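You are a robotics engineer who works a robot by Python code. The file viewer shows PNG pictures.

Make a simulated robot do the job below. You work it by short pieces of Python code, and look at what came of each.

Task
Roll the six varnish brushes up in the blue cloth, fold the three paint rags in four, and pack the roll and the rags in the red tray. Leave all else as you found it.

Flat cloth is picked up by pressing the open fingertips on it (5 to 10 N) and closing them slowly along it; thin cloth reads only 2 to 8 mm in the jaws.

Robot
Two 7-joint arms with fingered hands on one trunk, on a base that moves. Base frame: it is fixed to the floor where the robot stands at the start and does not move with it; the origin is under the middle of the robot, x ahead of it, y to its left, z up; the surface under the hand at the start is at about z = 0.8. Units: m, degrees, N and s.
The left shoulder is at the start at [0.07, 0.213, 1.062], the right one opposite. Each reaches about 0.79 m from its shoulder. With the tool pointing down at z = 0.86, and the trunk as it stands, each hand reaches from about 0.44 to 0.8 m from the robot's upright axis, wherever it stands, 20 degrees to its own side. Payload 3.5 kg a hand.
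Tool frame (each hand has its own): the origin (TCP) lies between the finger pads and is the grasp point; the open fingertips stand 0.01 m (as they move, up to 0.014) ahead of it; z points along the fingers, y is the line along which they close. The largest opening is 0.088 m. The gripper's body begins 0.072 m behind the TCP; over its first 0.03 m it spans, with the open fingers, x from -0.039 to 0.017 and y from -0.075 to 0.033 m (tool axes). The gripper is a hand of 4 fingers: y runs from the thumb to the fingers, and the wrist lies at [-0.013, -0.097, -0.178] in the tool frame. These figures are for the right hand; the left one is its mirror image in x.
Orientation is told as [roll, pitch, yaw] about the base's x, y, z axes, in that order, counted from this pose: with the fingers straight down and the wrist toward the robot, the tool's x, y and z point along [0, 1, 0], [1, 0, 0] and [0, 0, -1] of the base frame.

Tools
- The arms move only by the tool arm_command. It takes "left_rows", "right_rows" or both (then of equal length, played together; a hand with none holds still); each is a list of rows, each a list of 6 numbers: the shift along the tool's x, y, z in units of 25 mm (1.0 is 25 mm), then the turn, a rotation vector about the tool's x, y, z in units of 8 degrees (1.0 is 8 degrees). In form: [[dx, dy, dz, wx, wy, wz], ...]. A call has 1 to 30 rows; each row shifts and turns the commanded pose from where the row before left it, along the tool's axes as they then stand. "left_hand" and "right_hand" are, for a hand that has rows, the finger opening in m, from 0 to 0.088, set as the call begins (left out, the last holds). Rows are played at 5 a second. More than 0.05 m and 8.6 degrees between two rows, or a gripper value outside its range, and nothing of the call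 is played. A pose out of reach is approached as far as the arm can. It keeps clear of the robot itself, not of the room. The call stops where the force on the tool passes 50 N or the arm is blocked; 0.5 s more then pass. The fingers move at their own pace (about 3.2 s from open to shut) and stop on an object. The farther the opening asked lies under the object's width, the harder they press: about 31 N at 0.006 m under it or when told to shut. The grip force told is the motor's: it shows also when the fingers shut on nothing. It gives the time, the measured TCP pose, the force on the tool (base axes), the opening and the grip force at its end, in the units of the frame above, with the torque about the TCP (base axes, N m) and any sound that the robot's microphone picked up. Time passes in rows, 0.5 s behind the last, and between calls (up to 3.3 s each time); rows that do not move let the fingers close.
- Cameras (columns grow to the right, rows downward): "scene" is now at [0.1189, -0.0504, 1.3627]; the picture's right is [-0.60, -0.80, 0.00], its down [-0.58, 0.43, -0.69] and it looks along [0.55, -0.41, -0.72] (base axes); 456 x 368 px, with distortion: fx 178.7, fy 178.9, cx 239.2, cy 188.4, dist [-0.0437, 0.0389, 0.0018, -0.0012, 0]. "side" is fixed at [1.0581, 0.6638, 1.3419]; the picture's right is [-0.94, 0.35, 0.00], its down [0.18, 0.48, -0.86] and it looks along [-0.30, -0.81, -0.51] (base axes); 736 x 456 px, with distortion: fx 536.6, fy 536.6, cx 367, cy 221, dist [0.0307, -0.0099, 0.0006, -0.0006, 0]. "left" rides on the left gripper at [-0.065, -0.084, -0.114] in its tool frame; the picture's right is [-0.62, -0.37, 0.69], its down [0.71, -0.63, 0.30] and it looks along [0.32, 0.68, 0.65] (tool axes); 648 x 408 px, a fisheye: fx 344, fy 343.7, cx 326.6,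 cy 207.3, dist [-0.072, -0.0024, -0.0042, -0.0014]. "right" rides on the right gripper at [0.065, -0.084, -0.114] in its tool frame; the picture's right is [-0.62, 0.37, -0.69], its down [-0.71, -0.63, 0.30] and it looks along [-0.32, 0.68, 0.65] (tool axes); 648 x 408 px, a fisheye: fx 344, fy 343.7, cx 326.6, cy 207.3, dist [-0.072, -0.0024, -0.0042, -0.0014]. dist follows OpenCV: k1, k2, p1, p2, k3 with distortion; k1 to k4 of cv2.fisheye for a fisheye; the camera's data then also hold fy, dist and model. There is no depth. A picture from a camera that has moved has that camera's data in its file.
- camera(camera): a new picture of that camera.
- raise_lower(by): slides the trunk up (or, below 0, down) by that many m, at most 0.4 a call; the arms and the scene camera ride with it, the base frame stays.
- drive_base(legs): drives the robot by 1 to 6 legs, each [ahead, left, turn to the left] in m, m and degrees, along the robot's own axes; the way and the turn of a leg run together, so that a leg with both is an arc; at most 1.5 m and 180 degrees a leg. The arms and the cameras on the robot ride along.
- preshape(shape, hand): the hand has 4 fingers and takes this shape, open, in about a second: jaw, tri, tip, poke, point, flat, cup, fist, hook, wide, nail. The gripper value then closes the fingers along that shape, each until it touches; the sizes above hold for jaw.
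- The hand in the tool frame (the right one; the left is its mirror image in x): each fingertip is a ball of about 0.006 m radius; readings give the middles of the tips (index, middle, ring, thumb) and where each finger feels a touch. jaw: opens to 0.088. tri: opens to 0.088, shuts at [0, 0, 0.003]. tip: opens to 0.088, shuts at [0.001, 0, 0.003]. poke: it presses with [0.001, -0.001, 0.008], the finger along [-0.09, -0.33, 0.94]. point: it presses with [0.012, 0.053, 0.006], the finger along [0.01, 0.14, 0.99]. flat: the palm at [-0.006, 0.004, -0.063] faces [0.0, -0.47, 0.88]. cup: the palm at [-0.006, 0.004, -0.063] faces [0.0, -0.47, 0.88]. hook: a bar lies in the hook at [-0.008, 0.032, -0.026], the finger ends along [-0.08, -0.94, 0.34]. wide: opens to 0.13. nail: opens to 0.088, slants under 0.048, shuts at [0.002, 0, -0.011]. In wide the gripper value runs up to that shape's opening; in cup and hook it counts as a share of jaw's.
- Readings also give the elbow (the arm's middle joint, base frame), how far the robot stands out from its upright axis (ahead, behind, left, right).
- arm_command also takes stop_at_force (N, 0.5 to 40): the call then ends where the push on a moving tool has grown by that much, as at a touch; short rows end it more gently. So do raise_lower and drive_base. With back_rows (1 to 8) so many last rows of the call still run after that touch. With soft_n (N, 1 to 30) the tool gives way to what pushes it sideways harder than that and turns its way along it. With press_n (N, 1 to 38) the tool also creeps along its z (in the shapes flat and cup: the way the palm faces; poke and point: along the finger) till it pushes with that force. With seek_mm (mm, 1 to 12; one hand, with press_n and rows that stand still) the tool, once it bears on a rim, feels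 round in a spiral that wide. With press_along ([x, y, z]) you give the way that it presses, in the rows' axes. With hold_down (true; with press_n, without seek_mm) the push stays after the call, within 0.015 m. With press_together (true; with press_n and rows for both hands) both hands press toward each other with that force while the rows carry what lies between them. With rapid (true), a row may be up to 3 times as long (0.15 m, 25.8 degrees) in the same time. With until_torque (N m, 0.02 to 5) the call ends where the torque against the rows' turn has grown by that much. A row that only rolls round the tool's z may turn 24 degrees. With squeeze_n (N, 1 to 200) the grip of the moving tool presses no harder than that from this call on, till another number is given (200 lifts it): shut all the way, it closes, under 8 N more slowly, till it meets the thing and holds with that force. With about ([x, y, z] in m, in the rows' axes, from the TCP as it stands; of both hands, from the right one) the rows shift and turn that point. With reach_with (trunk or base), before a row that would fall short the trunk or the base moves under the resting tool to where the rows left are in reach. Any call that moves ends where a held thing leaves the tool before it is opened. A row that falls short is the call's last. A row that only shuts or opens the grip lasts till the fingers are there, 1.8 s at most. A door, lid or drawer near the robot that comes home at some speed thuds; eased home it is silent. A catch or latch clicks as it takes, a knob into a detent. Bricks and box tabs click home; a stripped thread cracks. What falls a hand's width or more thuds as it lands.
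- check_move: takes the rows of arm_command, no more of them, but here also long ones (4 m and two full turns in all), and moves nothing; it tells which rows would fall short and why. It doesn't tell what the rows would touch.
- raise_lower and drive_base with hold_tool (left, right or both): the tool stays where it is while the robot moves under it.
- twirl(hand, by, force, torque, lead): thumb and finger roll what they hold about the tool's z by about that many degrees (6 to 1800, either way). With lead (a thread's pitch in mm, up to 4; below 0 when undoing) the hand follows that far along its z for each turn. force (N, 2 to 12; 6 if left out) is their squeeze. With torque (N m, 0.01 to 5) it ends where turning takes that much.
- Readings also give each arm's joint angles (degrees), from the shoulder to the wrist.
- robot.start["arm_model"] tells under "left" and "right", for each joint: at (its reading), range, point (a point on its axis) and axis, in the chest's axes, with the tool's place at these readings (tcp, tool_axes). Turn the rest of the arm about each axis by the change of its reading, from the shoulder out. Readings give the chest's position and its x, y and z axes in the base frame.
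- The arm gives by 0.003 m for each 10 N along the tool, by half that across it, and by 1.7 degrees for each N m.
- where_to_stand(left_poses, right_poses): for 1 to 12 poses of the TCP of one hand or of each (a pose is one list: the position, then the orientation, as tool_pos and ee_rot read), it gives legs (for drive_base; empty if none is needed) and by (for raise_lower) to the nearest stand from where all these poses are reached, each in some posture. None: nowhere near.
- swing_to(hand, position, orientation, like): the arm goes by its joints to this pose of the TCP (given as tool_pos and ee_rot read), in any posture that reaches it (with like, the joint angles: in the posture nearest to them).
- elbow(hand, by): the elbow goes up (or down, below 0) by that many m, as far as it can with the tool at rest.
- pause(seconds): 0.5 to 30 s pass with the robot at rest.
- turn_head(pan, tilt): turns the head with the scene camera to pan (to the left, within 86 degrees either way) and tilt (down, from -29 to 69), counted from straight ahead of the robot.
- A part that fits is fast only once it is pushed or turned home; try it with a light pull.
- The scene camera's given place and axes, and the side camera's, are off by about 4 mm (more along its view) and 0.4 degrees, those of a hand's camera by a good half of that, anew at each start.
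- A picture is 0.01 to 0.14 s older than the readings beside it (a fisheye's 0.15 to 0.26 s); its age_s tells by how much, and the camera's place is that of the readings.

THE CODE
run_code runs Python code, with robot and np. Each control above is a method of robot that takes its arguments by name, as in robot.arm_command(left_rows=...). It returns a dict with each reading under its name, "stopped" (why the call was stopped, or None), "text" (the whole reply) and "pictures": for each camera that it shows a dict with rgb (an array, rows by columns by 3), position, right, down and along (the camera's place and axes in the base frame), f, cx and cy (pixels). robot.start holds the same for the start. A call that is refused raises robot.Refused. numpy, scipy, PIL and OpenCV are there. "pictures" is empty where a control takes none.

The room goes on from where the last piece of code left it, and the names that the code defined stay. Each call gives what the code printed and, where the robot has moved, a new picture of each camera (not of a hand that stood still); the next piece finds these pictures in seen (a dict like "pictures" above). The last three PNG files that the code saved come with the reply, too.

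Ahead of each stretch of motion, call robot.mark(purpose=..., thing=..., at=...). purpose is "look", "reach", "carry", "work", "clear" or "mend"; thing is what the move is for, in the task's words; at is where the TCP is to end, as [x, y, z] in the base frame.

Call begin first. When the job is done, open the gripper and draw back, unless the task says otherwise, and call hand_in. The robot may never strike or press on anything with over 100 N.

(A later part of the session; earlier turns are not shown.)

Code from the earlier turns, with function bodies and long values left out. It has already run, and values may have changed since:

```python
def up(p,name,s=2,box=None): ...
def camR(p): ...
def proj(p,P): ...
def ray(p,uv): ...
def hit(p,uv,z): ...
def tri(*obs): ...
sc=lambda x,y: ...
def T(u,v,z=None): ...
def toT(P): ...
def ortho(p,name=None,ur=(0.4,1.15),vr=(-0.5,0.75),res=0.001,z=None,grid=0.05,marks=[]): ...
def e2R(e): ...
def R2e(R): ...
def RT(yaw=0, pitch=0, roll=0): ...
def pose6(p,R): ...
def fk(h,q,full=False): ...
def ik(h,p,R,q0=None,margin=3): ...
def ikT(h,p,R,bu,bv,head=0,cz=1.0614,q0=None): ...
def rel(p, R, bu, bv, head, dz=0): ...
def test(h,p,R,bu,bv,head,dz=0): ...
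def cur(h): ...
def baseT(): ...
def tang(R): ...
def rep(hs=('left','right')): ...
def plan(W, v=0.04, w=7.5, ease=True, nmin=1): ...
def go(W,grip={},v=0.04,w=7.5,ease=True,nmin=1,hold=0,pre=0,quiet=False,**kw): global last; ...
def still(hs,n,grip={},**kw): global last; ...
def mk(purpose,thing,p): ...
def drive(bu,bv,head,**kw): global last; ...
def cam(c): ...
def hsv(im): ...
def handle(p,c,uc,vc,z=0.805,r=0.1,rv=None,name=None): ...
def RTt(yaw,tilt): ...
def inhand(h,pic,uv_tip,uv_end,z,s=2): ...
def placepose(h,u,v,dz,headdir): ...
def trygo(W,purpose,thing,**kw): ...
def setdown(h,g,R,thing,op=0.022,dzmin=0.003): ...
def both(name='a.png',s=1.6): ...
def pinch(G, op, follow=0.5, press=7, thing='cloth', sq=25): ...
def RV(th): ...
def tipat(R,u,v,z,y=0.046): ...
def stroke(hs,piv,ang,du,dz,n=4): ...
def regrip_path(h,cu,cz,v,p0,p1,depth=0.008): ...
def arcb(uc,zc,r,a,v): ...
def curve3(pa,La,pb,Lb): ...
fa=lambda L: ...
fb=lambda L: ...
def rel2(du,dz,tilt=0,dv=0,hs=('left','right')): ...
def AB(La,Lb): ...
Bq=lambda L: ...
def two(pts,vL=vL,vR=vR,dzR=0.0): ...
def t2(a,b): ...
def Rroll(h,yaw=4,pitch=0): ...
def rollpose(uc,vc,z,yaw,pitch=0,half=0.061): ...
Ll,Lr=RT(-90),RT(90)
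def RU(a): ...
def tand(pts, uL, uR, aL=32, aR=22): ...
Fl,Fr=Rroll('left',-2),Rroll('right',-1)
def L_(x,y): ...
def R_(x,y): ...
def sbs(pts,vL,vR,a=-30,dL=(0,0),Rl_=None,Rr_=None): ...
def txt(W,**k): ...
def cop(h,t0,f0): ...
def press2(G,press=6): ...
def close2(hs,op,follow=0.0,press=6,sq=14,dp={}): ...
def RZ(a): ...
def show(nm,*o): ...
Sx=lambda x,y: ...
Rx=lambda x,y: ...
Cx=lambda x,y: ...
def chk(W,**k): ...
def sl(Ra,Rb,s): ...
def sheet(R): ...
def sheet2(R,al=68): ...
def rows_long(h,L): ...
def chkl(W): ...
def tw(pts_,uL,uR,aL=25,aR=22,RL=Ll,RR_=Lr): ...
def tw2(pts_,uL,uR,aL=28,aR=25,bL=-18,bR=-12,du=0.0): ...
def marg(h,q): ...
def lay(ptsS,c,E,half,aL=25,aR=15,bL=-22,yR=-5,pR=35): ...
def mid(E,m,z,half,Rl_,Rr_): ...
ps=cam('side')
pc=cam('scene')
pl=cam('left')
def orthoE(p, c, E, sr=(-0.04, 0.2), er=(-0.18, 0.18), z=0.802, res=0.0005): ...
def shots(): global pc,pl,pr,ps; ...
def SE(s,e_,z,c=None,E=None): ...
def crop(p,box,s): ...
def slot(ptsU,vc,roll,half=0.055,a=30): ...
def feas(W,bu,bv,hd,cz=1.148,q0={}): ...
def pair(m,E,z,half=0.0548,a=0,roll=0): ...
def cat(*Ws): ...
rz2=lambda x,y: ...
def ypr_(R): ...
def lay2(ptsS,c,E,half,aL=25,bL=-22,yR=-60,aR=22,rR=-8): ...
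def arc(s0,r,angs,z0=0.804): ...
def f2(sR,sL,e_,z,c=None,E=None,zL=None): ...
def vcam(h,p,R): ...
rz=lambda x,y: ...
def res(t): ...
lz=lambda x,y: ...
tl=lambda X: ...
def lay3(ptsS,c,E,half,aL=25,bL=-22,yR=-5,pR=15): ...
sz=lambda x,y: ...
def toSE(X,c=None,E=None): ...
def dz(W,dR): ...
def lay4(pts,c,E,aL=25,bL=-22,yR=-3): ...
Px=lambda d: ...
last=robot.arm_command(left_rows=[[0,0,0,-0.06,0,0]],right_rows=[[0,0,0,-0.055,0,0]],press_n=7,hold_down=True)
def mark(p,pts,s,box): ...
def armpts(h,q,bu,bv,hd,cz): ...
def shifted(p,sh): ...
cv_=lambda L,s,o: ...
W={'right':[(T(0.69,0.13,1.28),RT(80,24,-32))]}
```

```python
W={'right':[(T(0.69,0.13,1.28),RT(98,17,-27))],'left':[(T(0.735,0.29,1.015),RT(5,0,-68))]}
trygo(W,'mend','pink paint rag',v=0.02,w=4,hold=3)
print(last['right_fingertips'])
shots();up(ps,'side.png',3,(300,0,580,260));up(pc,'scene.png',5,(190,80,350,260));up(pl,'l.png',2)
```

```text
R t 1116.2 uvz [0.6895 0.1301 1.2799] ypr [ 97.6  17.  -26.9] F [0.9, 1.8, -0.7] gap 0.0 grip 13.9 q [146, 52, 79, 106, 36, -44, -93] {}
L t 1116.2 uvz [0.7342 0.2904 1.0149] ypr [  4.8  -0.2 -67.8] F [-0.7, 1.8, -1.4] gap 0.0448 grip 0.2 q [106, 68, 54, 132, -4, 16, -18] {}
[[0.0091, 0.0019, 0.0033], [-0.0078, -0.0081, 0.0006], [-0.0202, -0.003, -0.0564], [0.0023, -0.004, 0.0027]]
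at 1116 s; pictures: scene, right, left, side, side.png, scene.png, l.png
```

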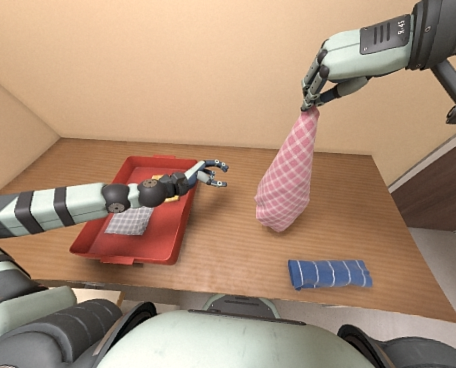

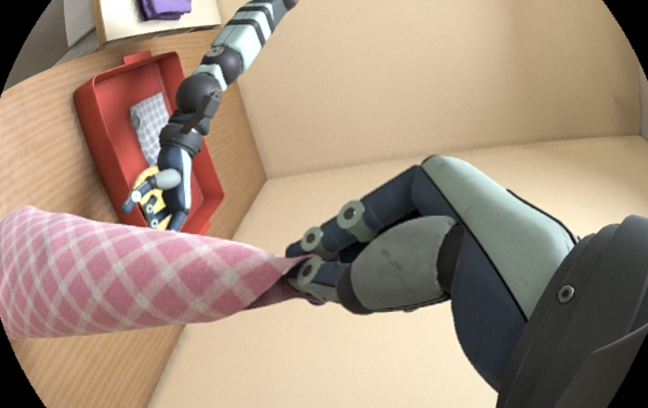

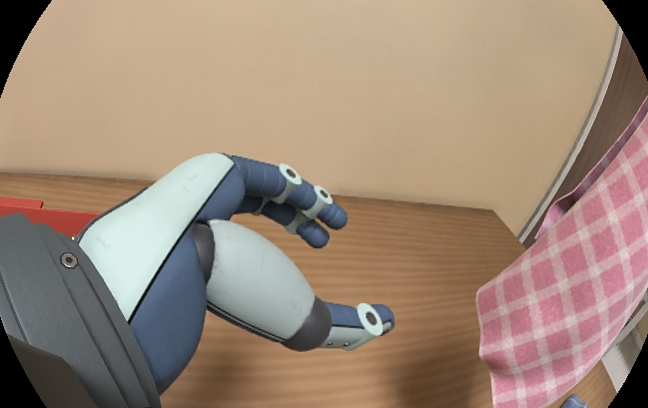

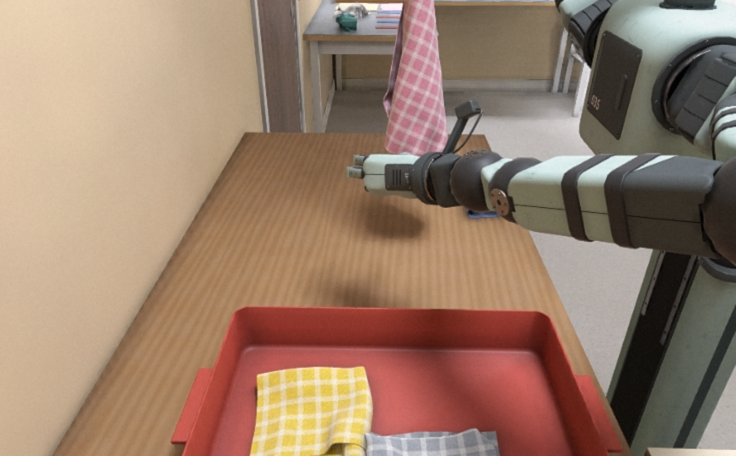

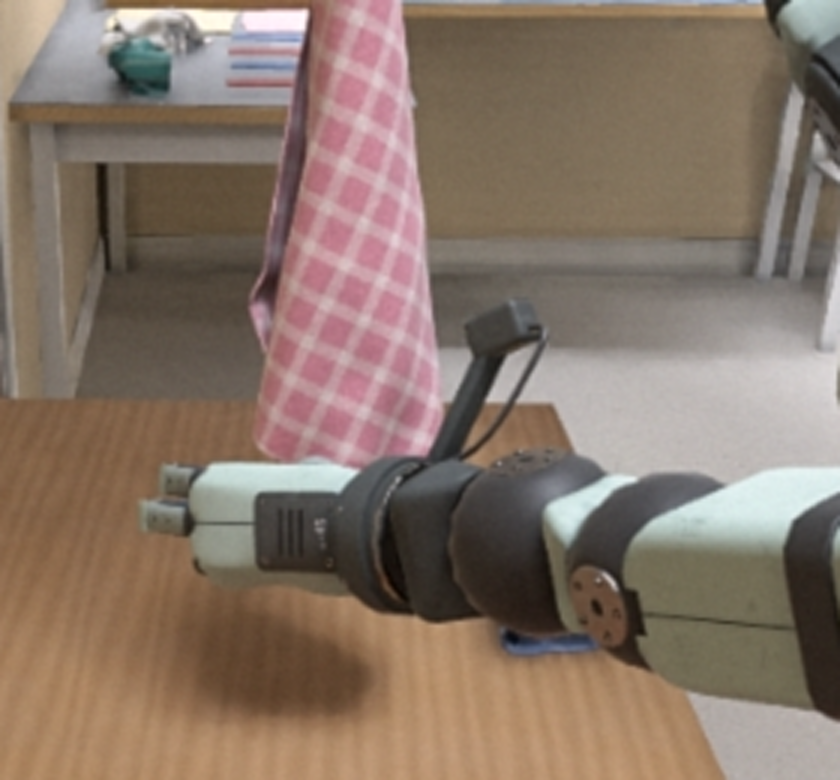

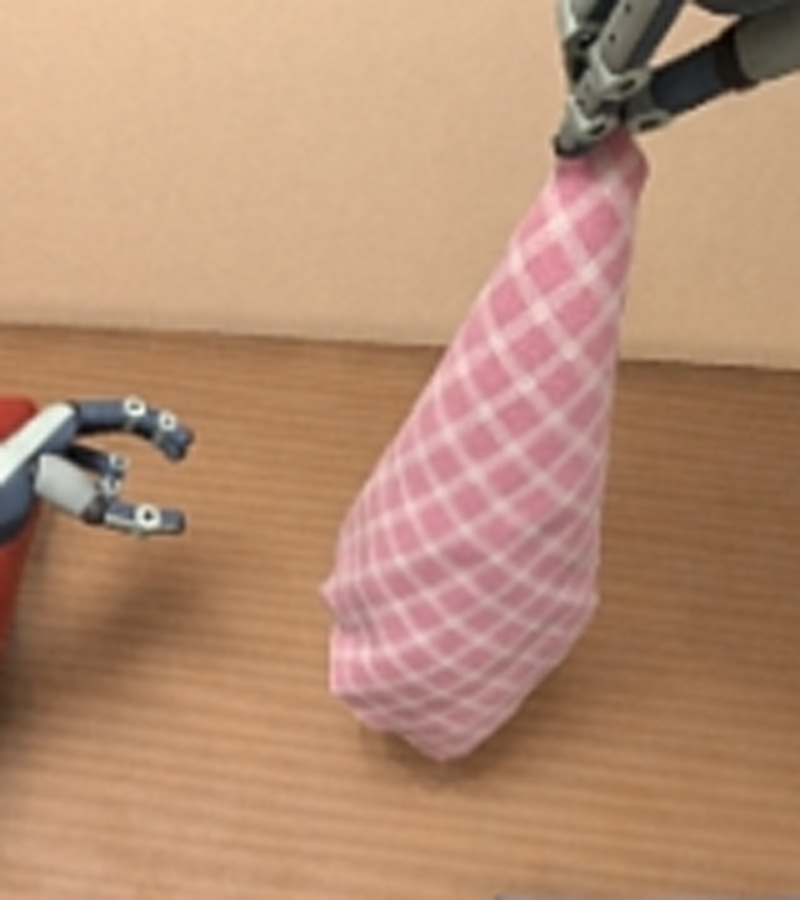

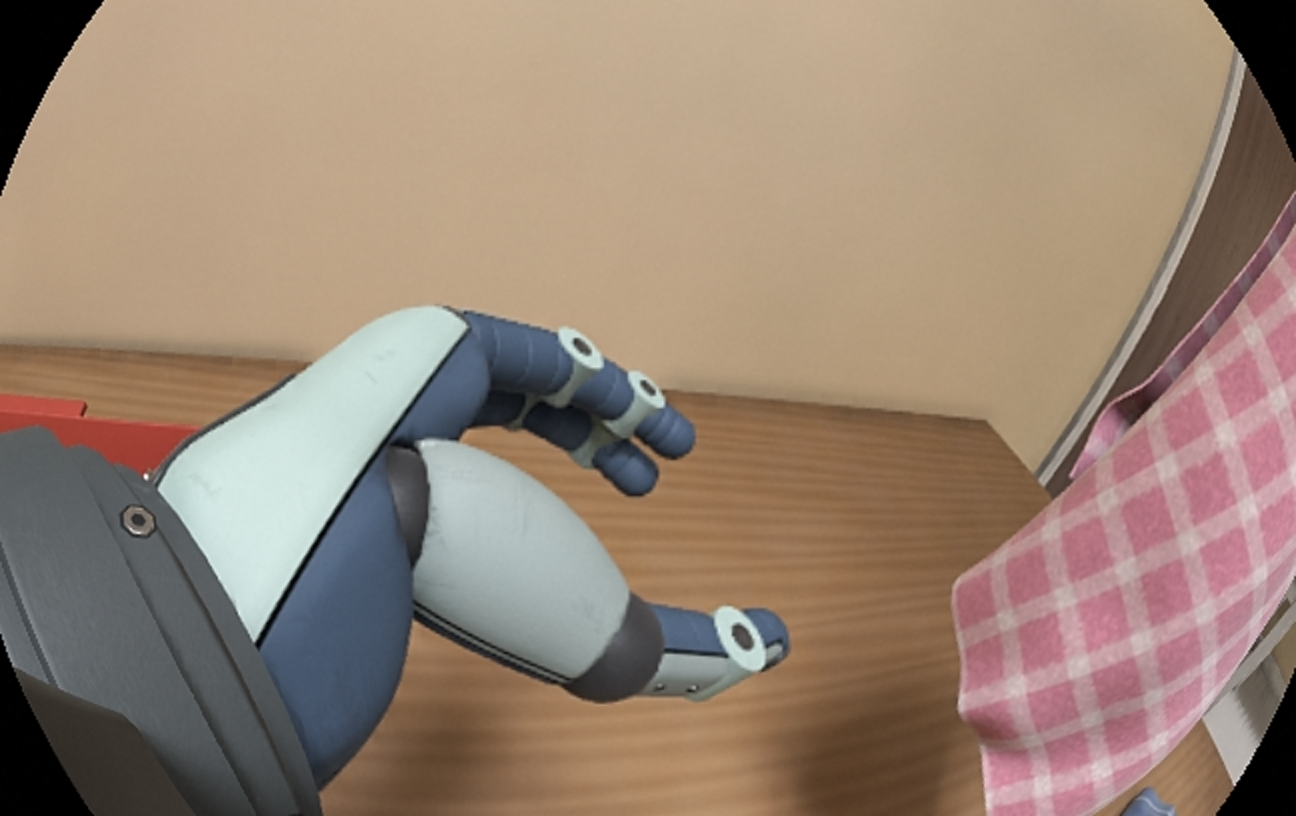

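```python
acc=np.mean([cam('side')['rgb'].astype(float) for i in range(3)],0).astype(np.uint8)
up(acc,'s.png',12,(370,55,430,160))
up(pl,'l.png',8,(500,130,630,280))
X=show('D',(ps,(388,117)),(pl,(535.5,238)));print(np.linalg.norm(X-cur('right')[0]))
X=show('Dk',(ps,(383.3,101)),(pl,(552,204)));print(np.linalg.norm(X-cur('right')[0]))
```

```text
D [0.7259 0.1625 1.0428] [0.0002 0.0002]
0.24205493169761177
Dk [0.734  0.1529 1.0658] [0.0008 0.0008]
0.21989089567428263
at 1116 s; pictures: s.png, l.png
```

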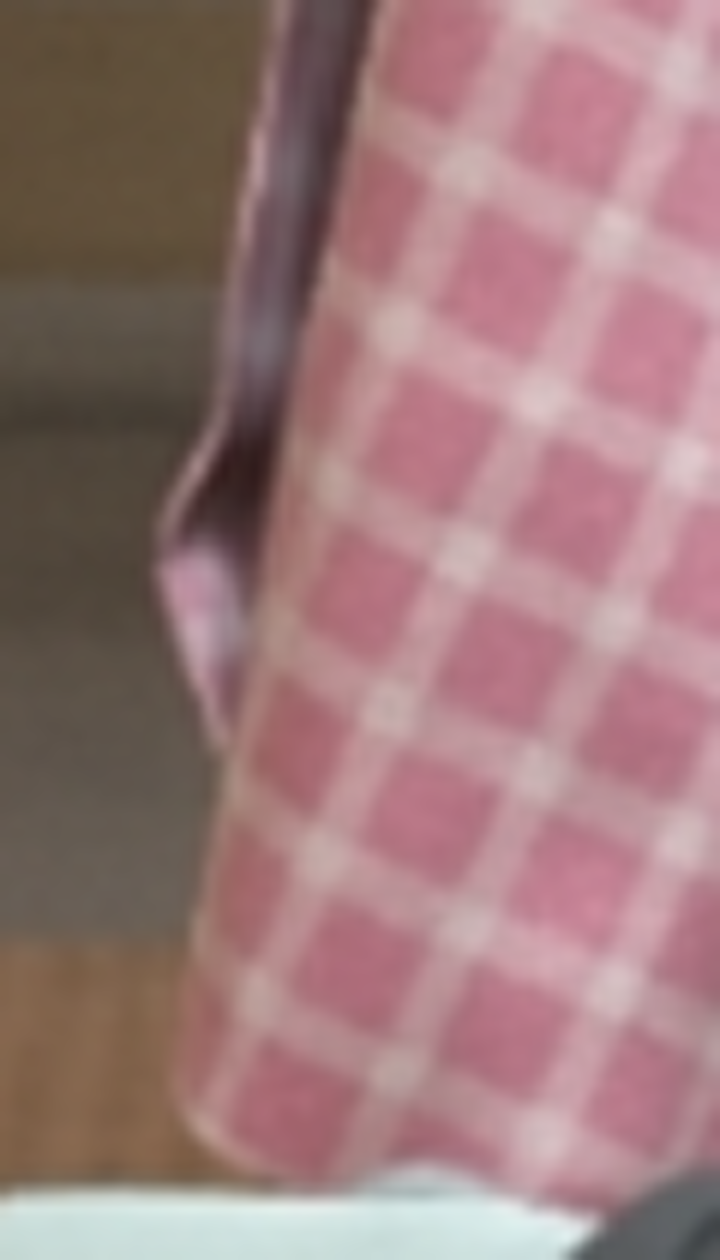

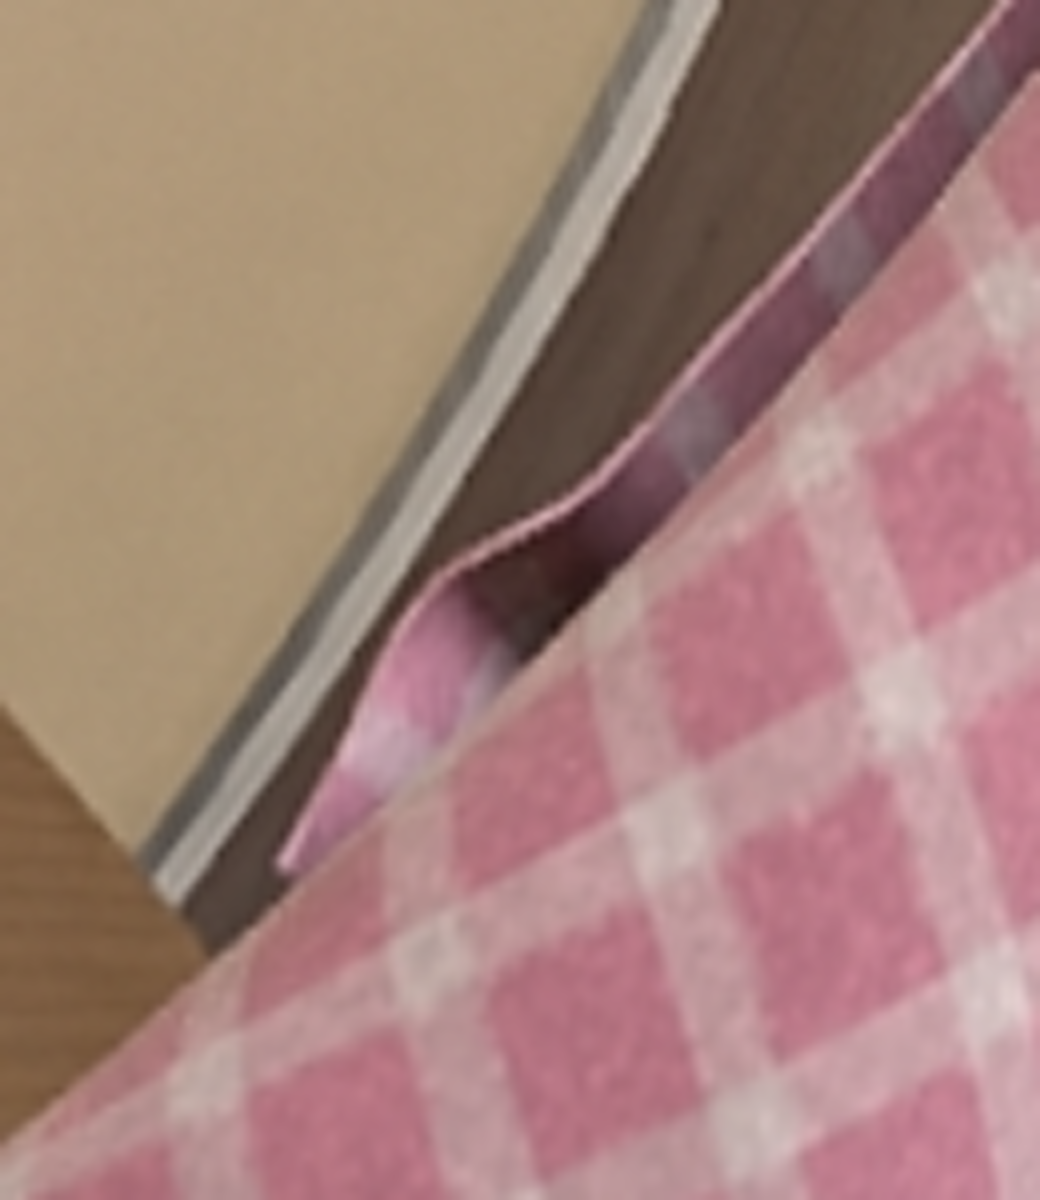

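```python
pl1=pl;ps1=ps
D=show('D',(ps,(388,117)),(pl,(535,238)));Dk=show('Dk',(ps,(383.3,101)),(pl,(552,204)))
Rg=RT(-10,0,-72);print(Rg.T@(Dk-D))
E1=cv_([(270,20),(240,250),(222,420),(160,550),(222,745)],12,(370,55));E2=cv_([(1010,0),(850,190),(700,360),(590,490),(440,580),(385,650),(280,865)],8,(500,130))
c=curve3(ps,E1,pl,E2);print(np.array([Rg.T@(T(*x[:3])-D) for x in c]).round(4),c[:,3].round(4))
S1=cv_([(380,20),(320,270),(262,550),(225,750)],12,(370,55));S2=cv_([(1040,70),(850,315),(620,570),(400,795),(200,985)],8,(500,130))
c=curve3(ps,S1,pl,S2);print(np.array([Rg.T@(T(*x[:3])-D) for x in c]).round(4),c[:,3].round(4))
W={'left':[(D+Rg@np.array([-0.022,0.017,-0.045]),Rg)]};print(chk(W,v=0.02),toT(W['left'][0][0]))
```

```text
D [0.7259 0.1633 1.0429] [0.0003 0.0003]
Dk [0.734  0.1529 1.0658] [0.0008 0.0008]
[-0.0244  0.0098  0.0013]
[[-0.0955  0.0004  0.0016]
 [-0.066   0.0019 -0.0007]
 [-0.0438  0.0029 -0.0003]
 [-0.0261  0.0109  0.0037]
 [-0.0012 -0.0003 -0.0024]] [0.0001 0.0003 0.0001 0.0001 0.0002]
[[-0.0949 -0.0164 -0.0143]
 [-0.063  -0.0093 -0.0055]
 [-0.0265 -0.0035  0.0006]
 [-0.0002  0.0004  0.0057]] [0.     0.0006 0.0005 0.0001]
(True, '') [0.7489 0.1958 1.0778]
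at 1116 s; pictures: scene, side
```

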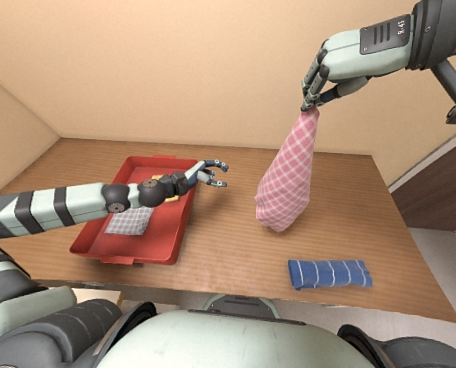

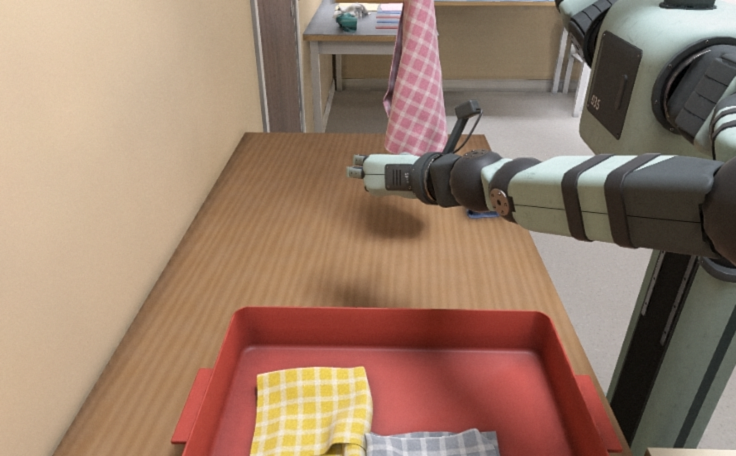

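```python
W={'left':[(D+Rg@np.array([-0.025,0.020,-0.033]),Rg)]}
trygo(W,'mend','pink paint rag',grip={'left':0.026},v=0.02)
print(last['left_fingertips'],last['right_fingertips'],last['right_gripper_force'])
shots();up(ps,'side.png',8,(340,50,440,150));up(pc,'scene.png',8,(215,140,315,240));up(pl,'l.png',4,(300,150,540,350))
```

```text
L t 1118.3 uvz [0.7504 0.1831 1.0769] ypr [ -9.7  -0.2 -72.1] F [-1.0, 2.0, -2.1] gap 0.026 grip 0.0 q [110, 47, 61, 120, -4, 7, -4] {}
[[-0.0065, 0.019, 0.0034], [0.0068, 0.02, 0.003], [0.0213, -0.0056, -0.0472], [0.0003, -0.0195, 0.0022]] [[0.0091, 0.0019, 0.0033], [-0.0078, -0.0081, 0.0006], [-0.0202, -0.003, -0.0564], [0.0023, -0.004, 0.0027]] 14.2
at 1118 s; pictures: scene, left, side, side.png, scene.png, l.png
```

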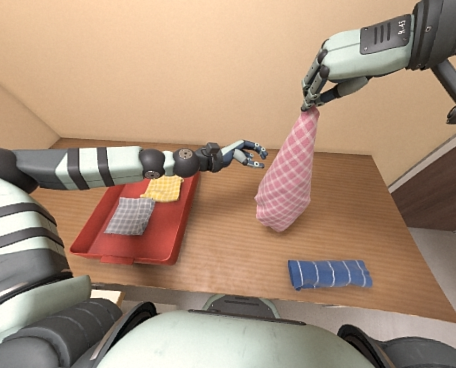

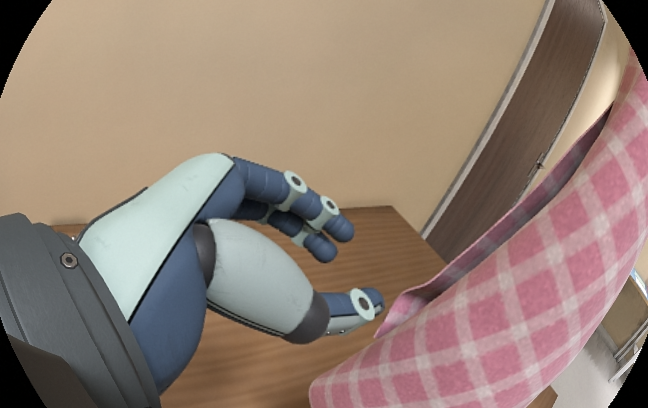

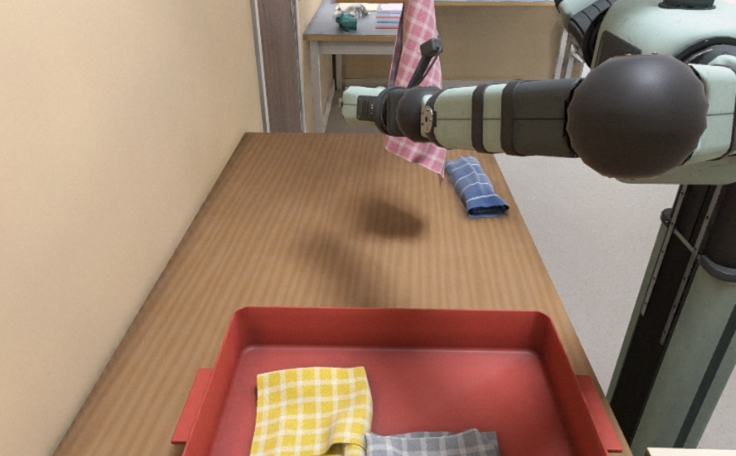

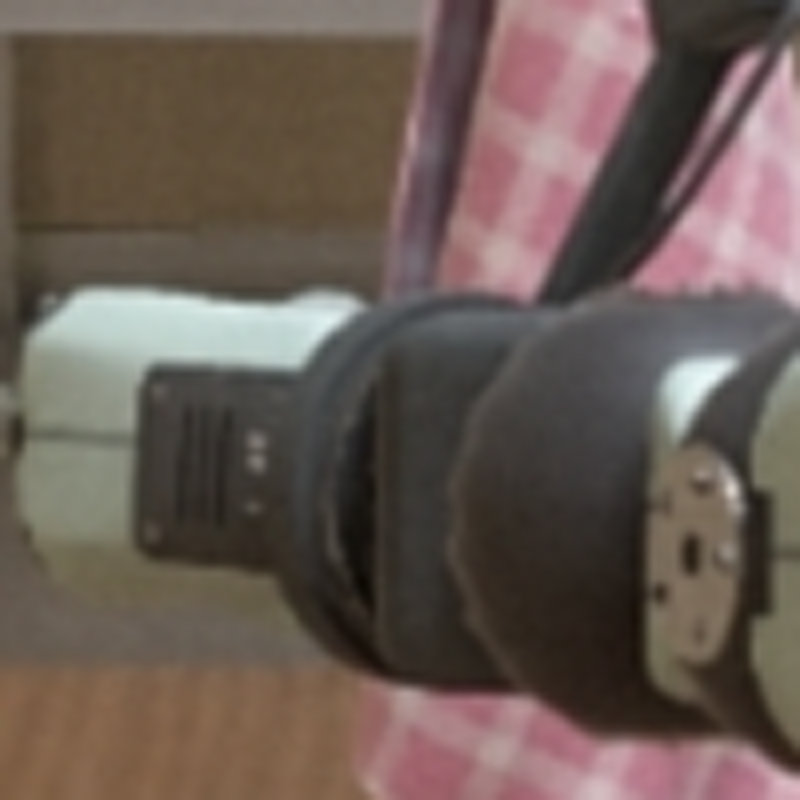

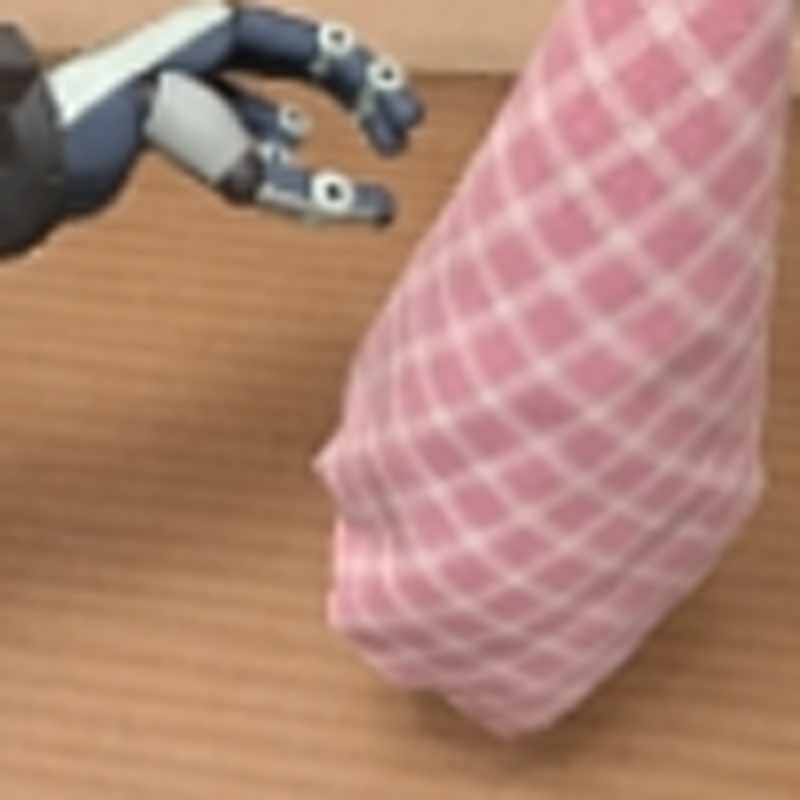

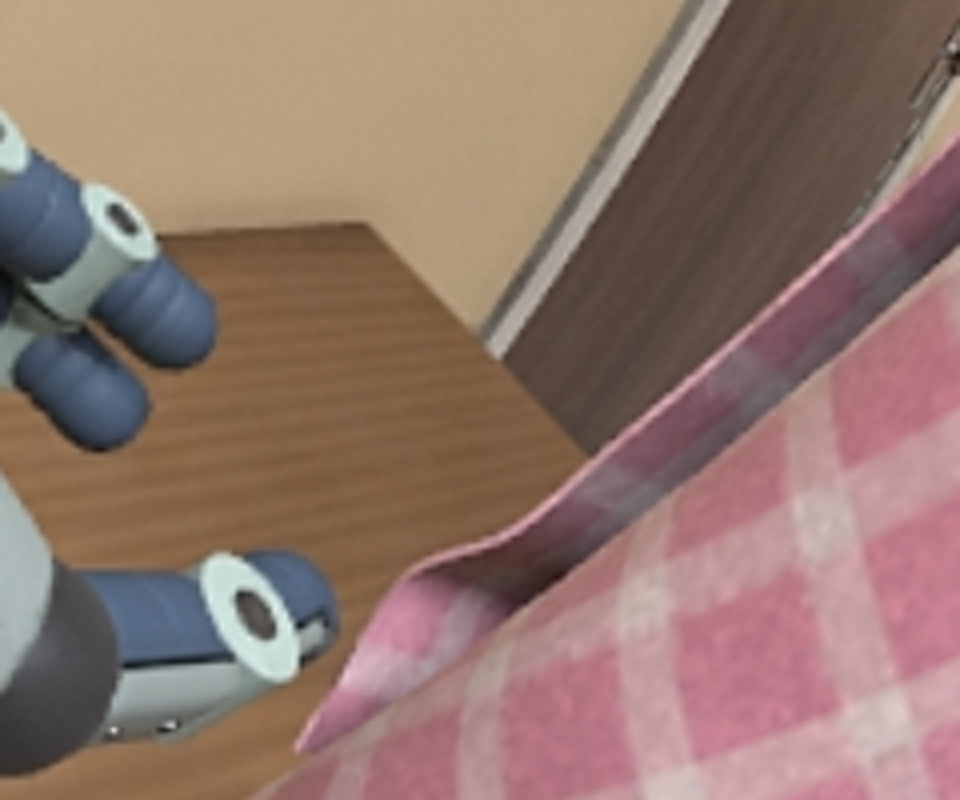

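```python
p,R=cur('left')
a=cv_([(298,750),(408,572)],4,(300,150))
for nm,q,q1,qs in (('D',a[0],(534.6,237.7),(388,117)),('Dk',a[1],(554,202.5),(383.3,101))):
    for lab,obs in (('ll',((pl,q),(pl1,q1))),('ls',((pl,q),(ps1,qs)))):
        X,e=tri(*obs);print(nm,lab,(R.T@(X-p)).round(4),np.round(e,4))
for z in (0.02,0.03,0.04,0.045):
    print(z,((proj(pl,p+R@np.array([0,-0.0195,z+0.003]))-[300,150])*4).round())
print(((proj(pl,p+R@np.array([0,-0.0195,0.0022]))-[300,150])*4).round())
```

```text
D ll [ 0.0256 -0.0191  0.0372] [0.0011 0.0011]
D ls [ 0.0249 -0.0201  0.0371] [0.0001 0.0001]
Dk ll [-0.0008 -0.0086  0.0398] [0.0006 0.0006]
Dk ls [-0.0006 -0.0097  0.0401] [0.0007 0.0007]
0.02 [367. 625.]
0.03 [411. 631.]
0.04 [450. 636.]
0.045 [468. 638.]
[260. 610.]
at 1118 s; pictures: none, as the robot has not moved
```

```python
p,R=cur('left')
W={'left':[(p+R@np.array([0.001,-0.001,0.040]),R),(p+R@np.array([0.010,-0.001,0.049]),R)]}
trygo(W,'mend','pink paint rag',v=0.009)
shots();up(pc,'scene.png',8,(215,140,315,240));up(pl,'l.png',4,(270,150,510,370))
```

```text
L t 1119.9 uvz [0.7426 0.1398 1.0515] ypr [ -9.7  -0.2 -72. ] F [-0.6, 2.2, -2.0] gap 0.026 grip 0.2 q [104, 40, 63, 119, -6, 15, -6] {}
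at 1120 s; pictures: scene, left, side, scene.png, l.png
```

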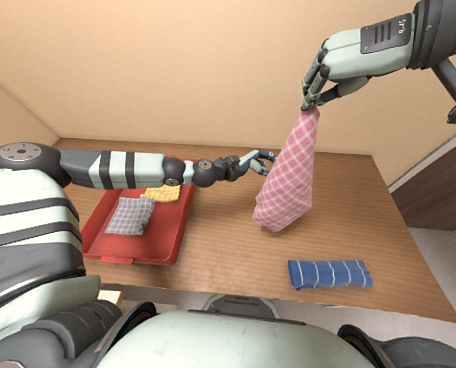

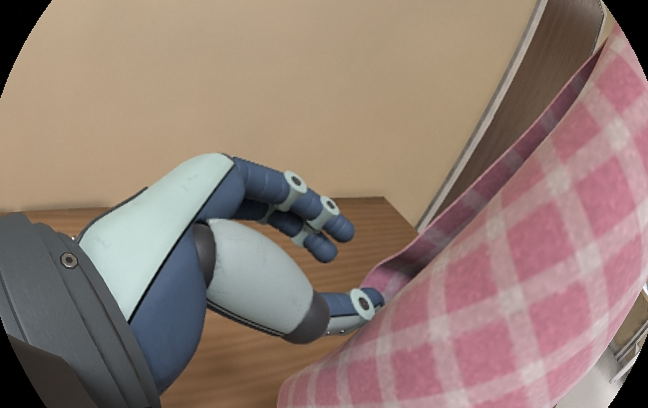

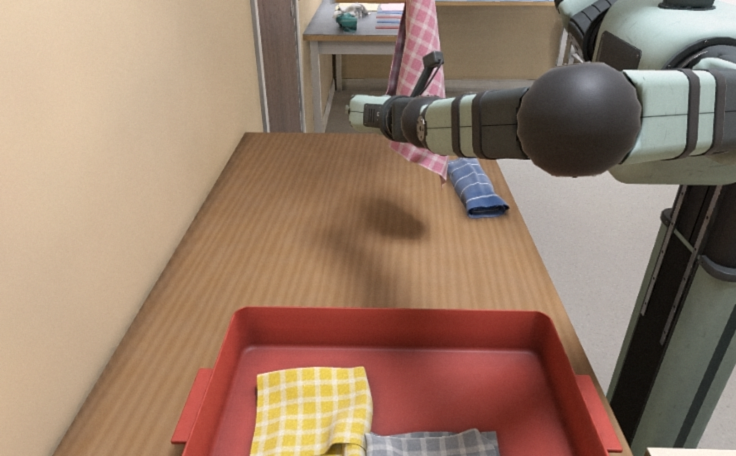

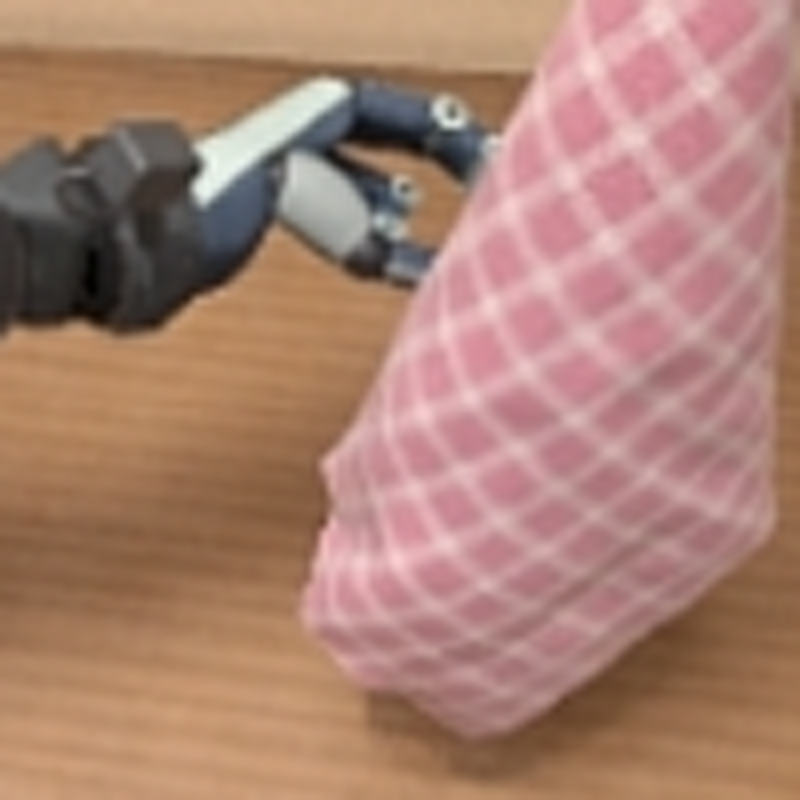

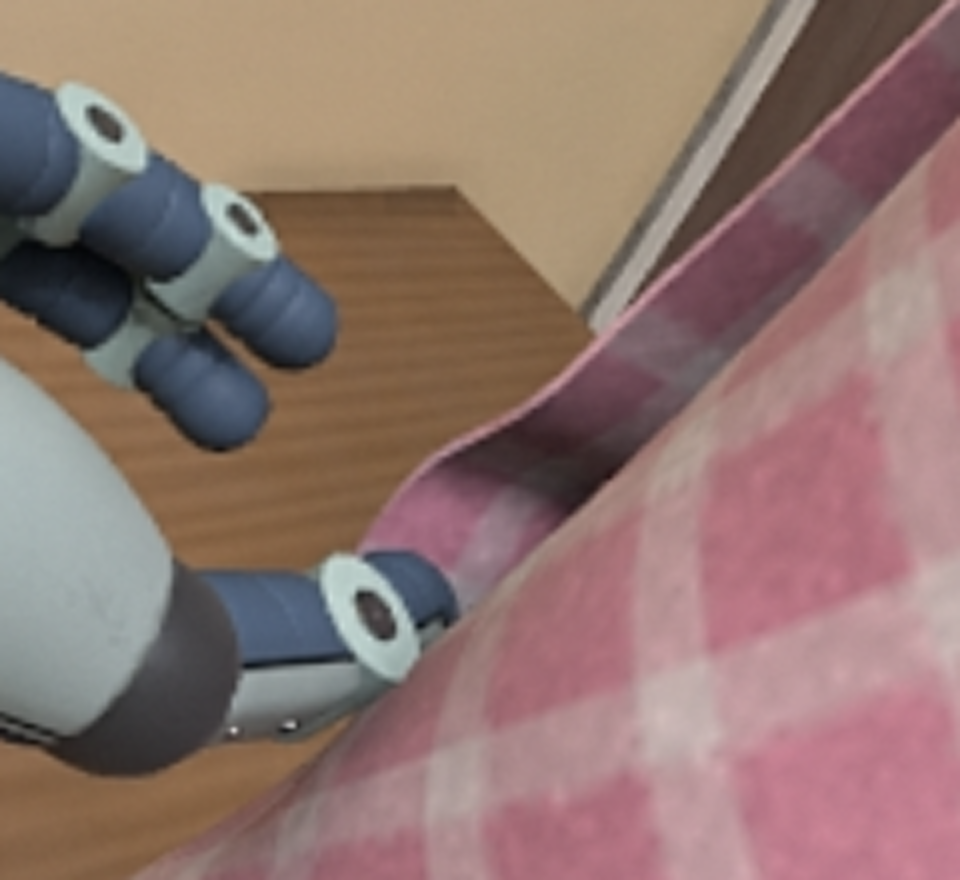

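```python
p,R=cur('left')
q=cv_([(435,460)],4,(270,150))[0]
print('expected',((proj(pl,p+R@np.array([-0.011,-0.008,-0.009]))-[270,150])*4).round())
d=ray(pl,q);o=np.array(pl['position'])
for t in np.arange(0.135,0.175,0.005):
    X=o+d*t;print(round(t,3),(R.T@(X-p)).round(4),toT(X).round(4),np.linalg.norm(X-cur('right')[0]).round(4))
print('before',np.linalg.norm(tri((pl1,(554,202.5)),(ps1,(383.3,101)))[0]-cur('right')[0]))
up(ps,'side.png',8,(360,0,460,190));up(ps1,'side1.png',8,(360,0,460,190))
```

```text
expected [338. 446.]
0.135 [-0.0183 -0.016  -0.0069] [0.7271 0.1434 1.0711] 0.2125
0.14 [-0.0166 -0.0134 -0.003 ] [0.7291 0.1398 1.0683] 0.2154
0.145 [-0.0149 -0.0109  0.001 ] [0.731  0.1362 1.0654] 0.2184
0.15 [-0.0132 -0.0084  0.0049] [0.733  0.1326 1.0626] 0.2215
0.155 [-0.0115 -0.0058  0.0089] [0.7349 0.129  1.0597] 0.2247
0.16 [-0.0098 -0.0033  0.0128] [0.7369 0.1253 1.0569] 0.2279
0.165 [-0.0081 -0.0007  0.0168] [0.7388 0.1217 1.054 ] 0.2312
0.17 [-0.0064  0.0018  0.0208] [0.7407 0.1181 1.0511] 0.2345
before 0.21901568316907222
at 1120 s; pictures: side.png, side1.png
```

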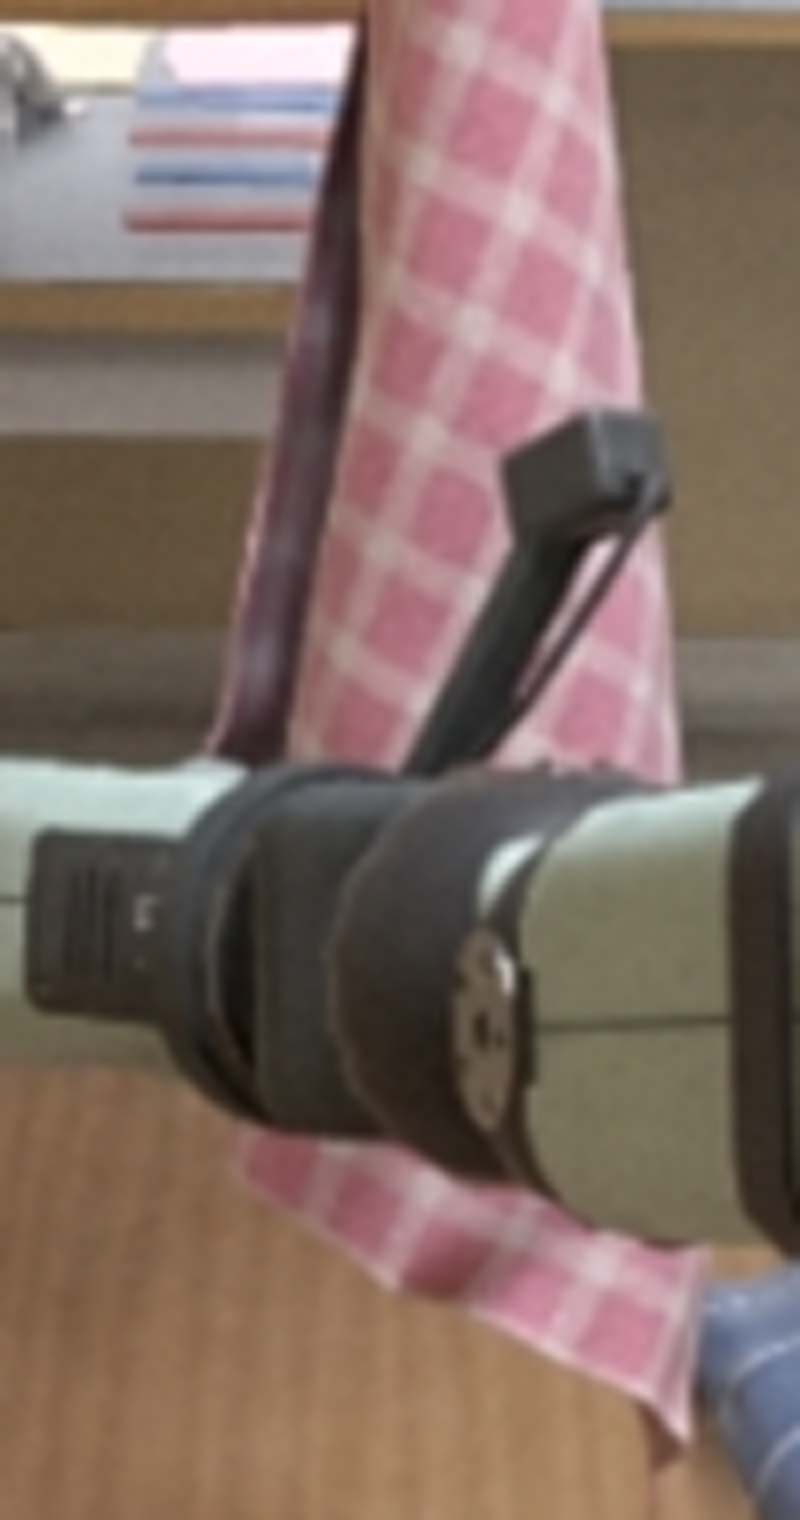

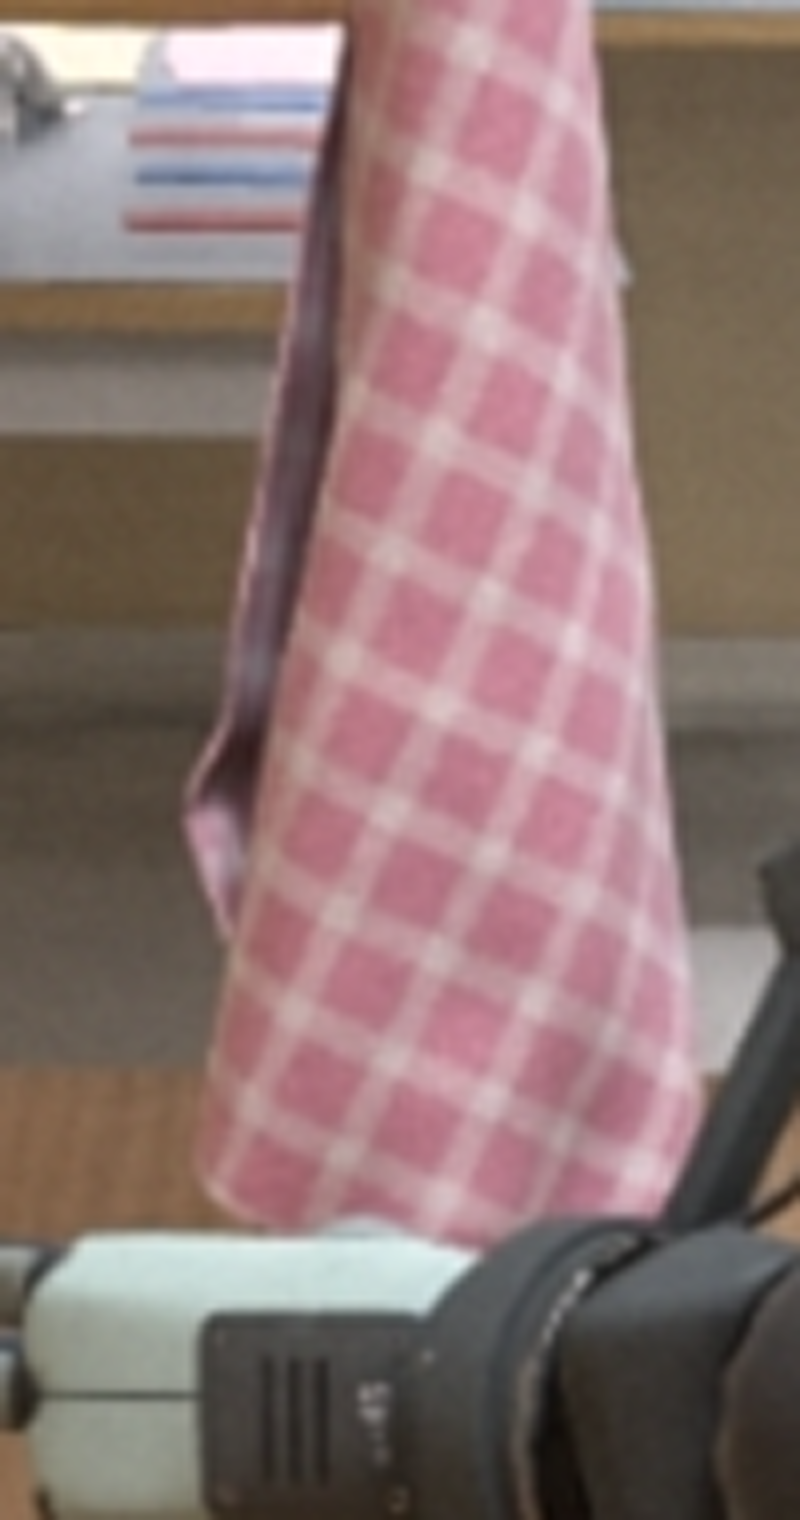

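```python
p,R=cur('left')
W={'left':[(p+R@np.array([-0.003,0.002,0.016]),R)]}
trygo(W,'mend','pink paint rag',v=0.008)
shots();up(pc,'scene.png',8,(215,140,315,240));up(pl,'l.png',4,(270,150,510,370))
p,R=cur('left')
```

```text
L t 1122.1 uvz [0.7417 0.1245 1.0491] ypr [ -9.7  -0.2 -72. ] F [-0.8, 2.0, -2.1] gap 0.026 grip 0.0 q [104, 37, 63, 118, -6, 17, -6] {}
at 1123 s; pictures: scene, left, side, scene.png, l.png
```

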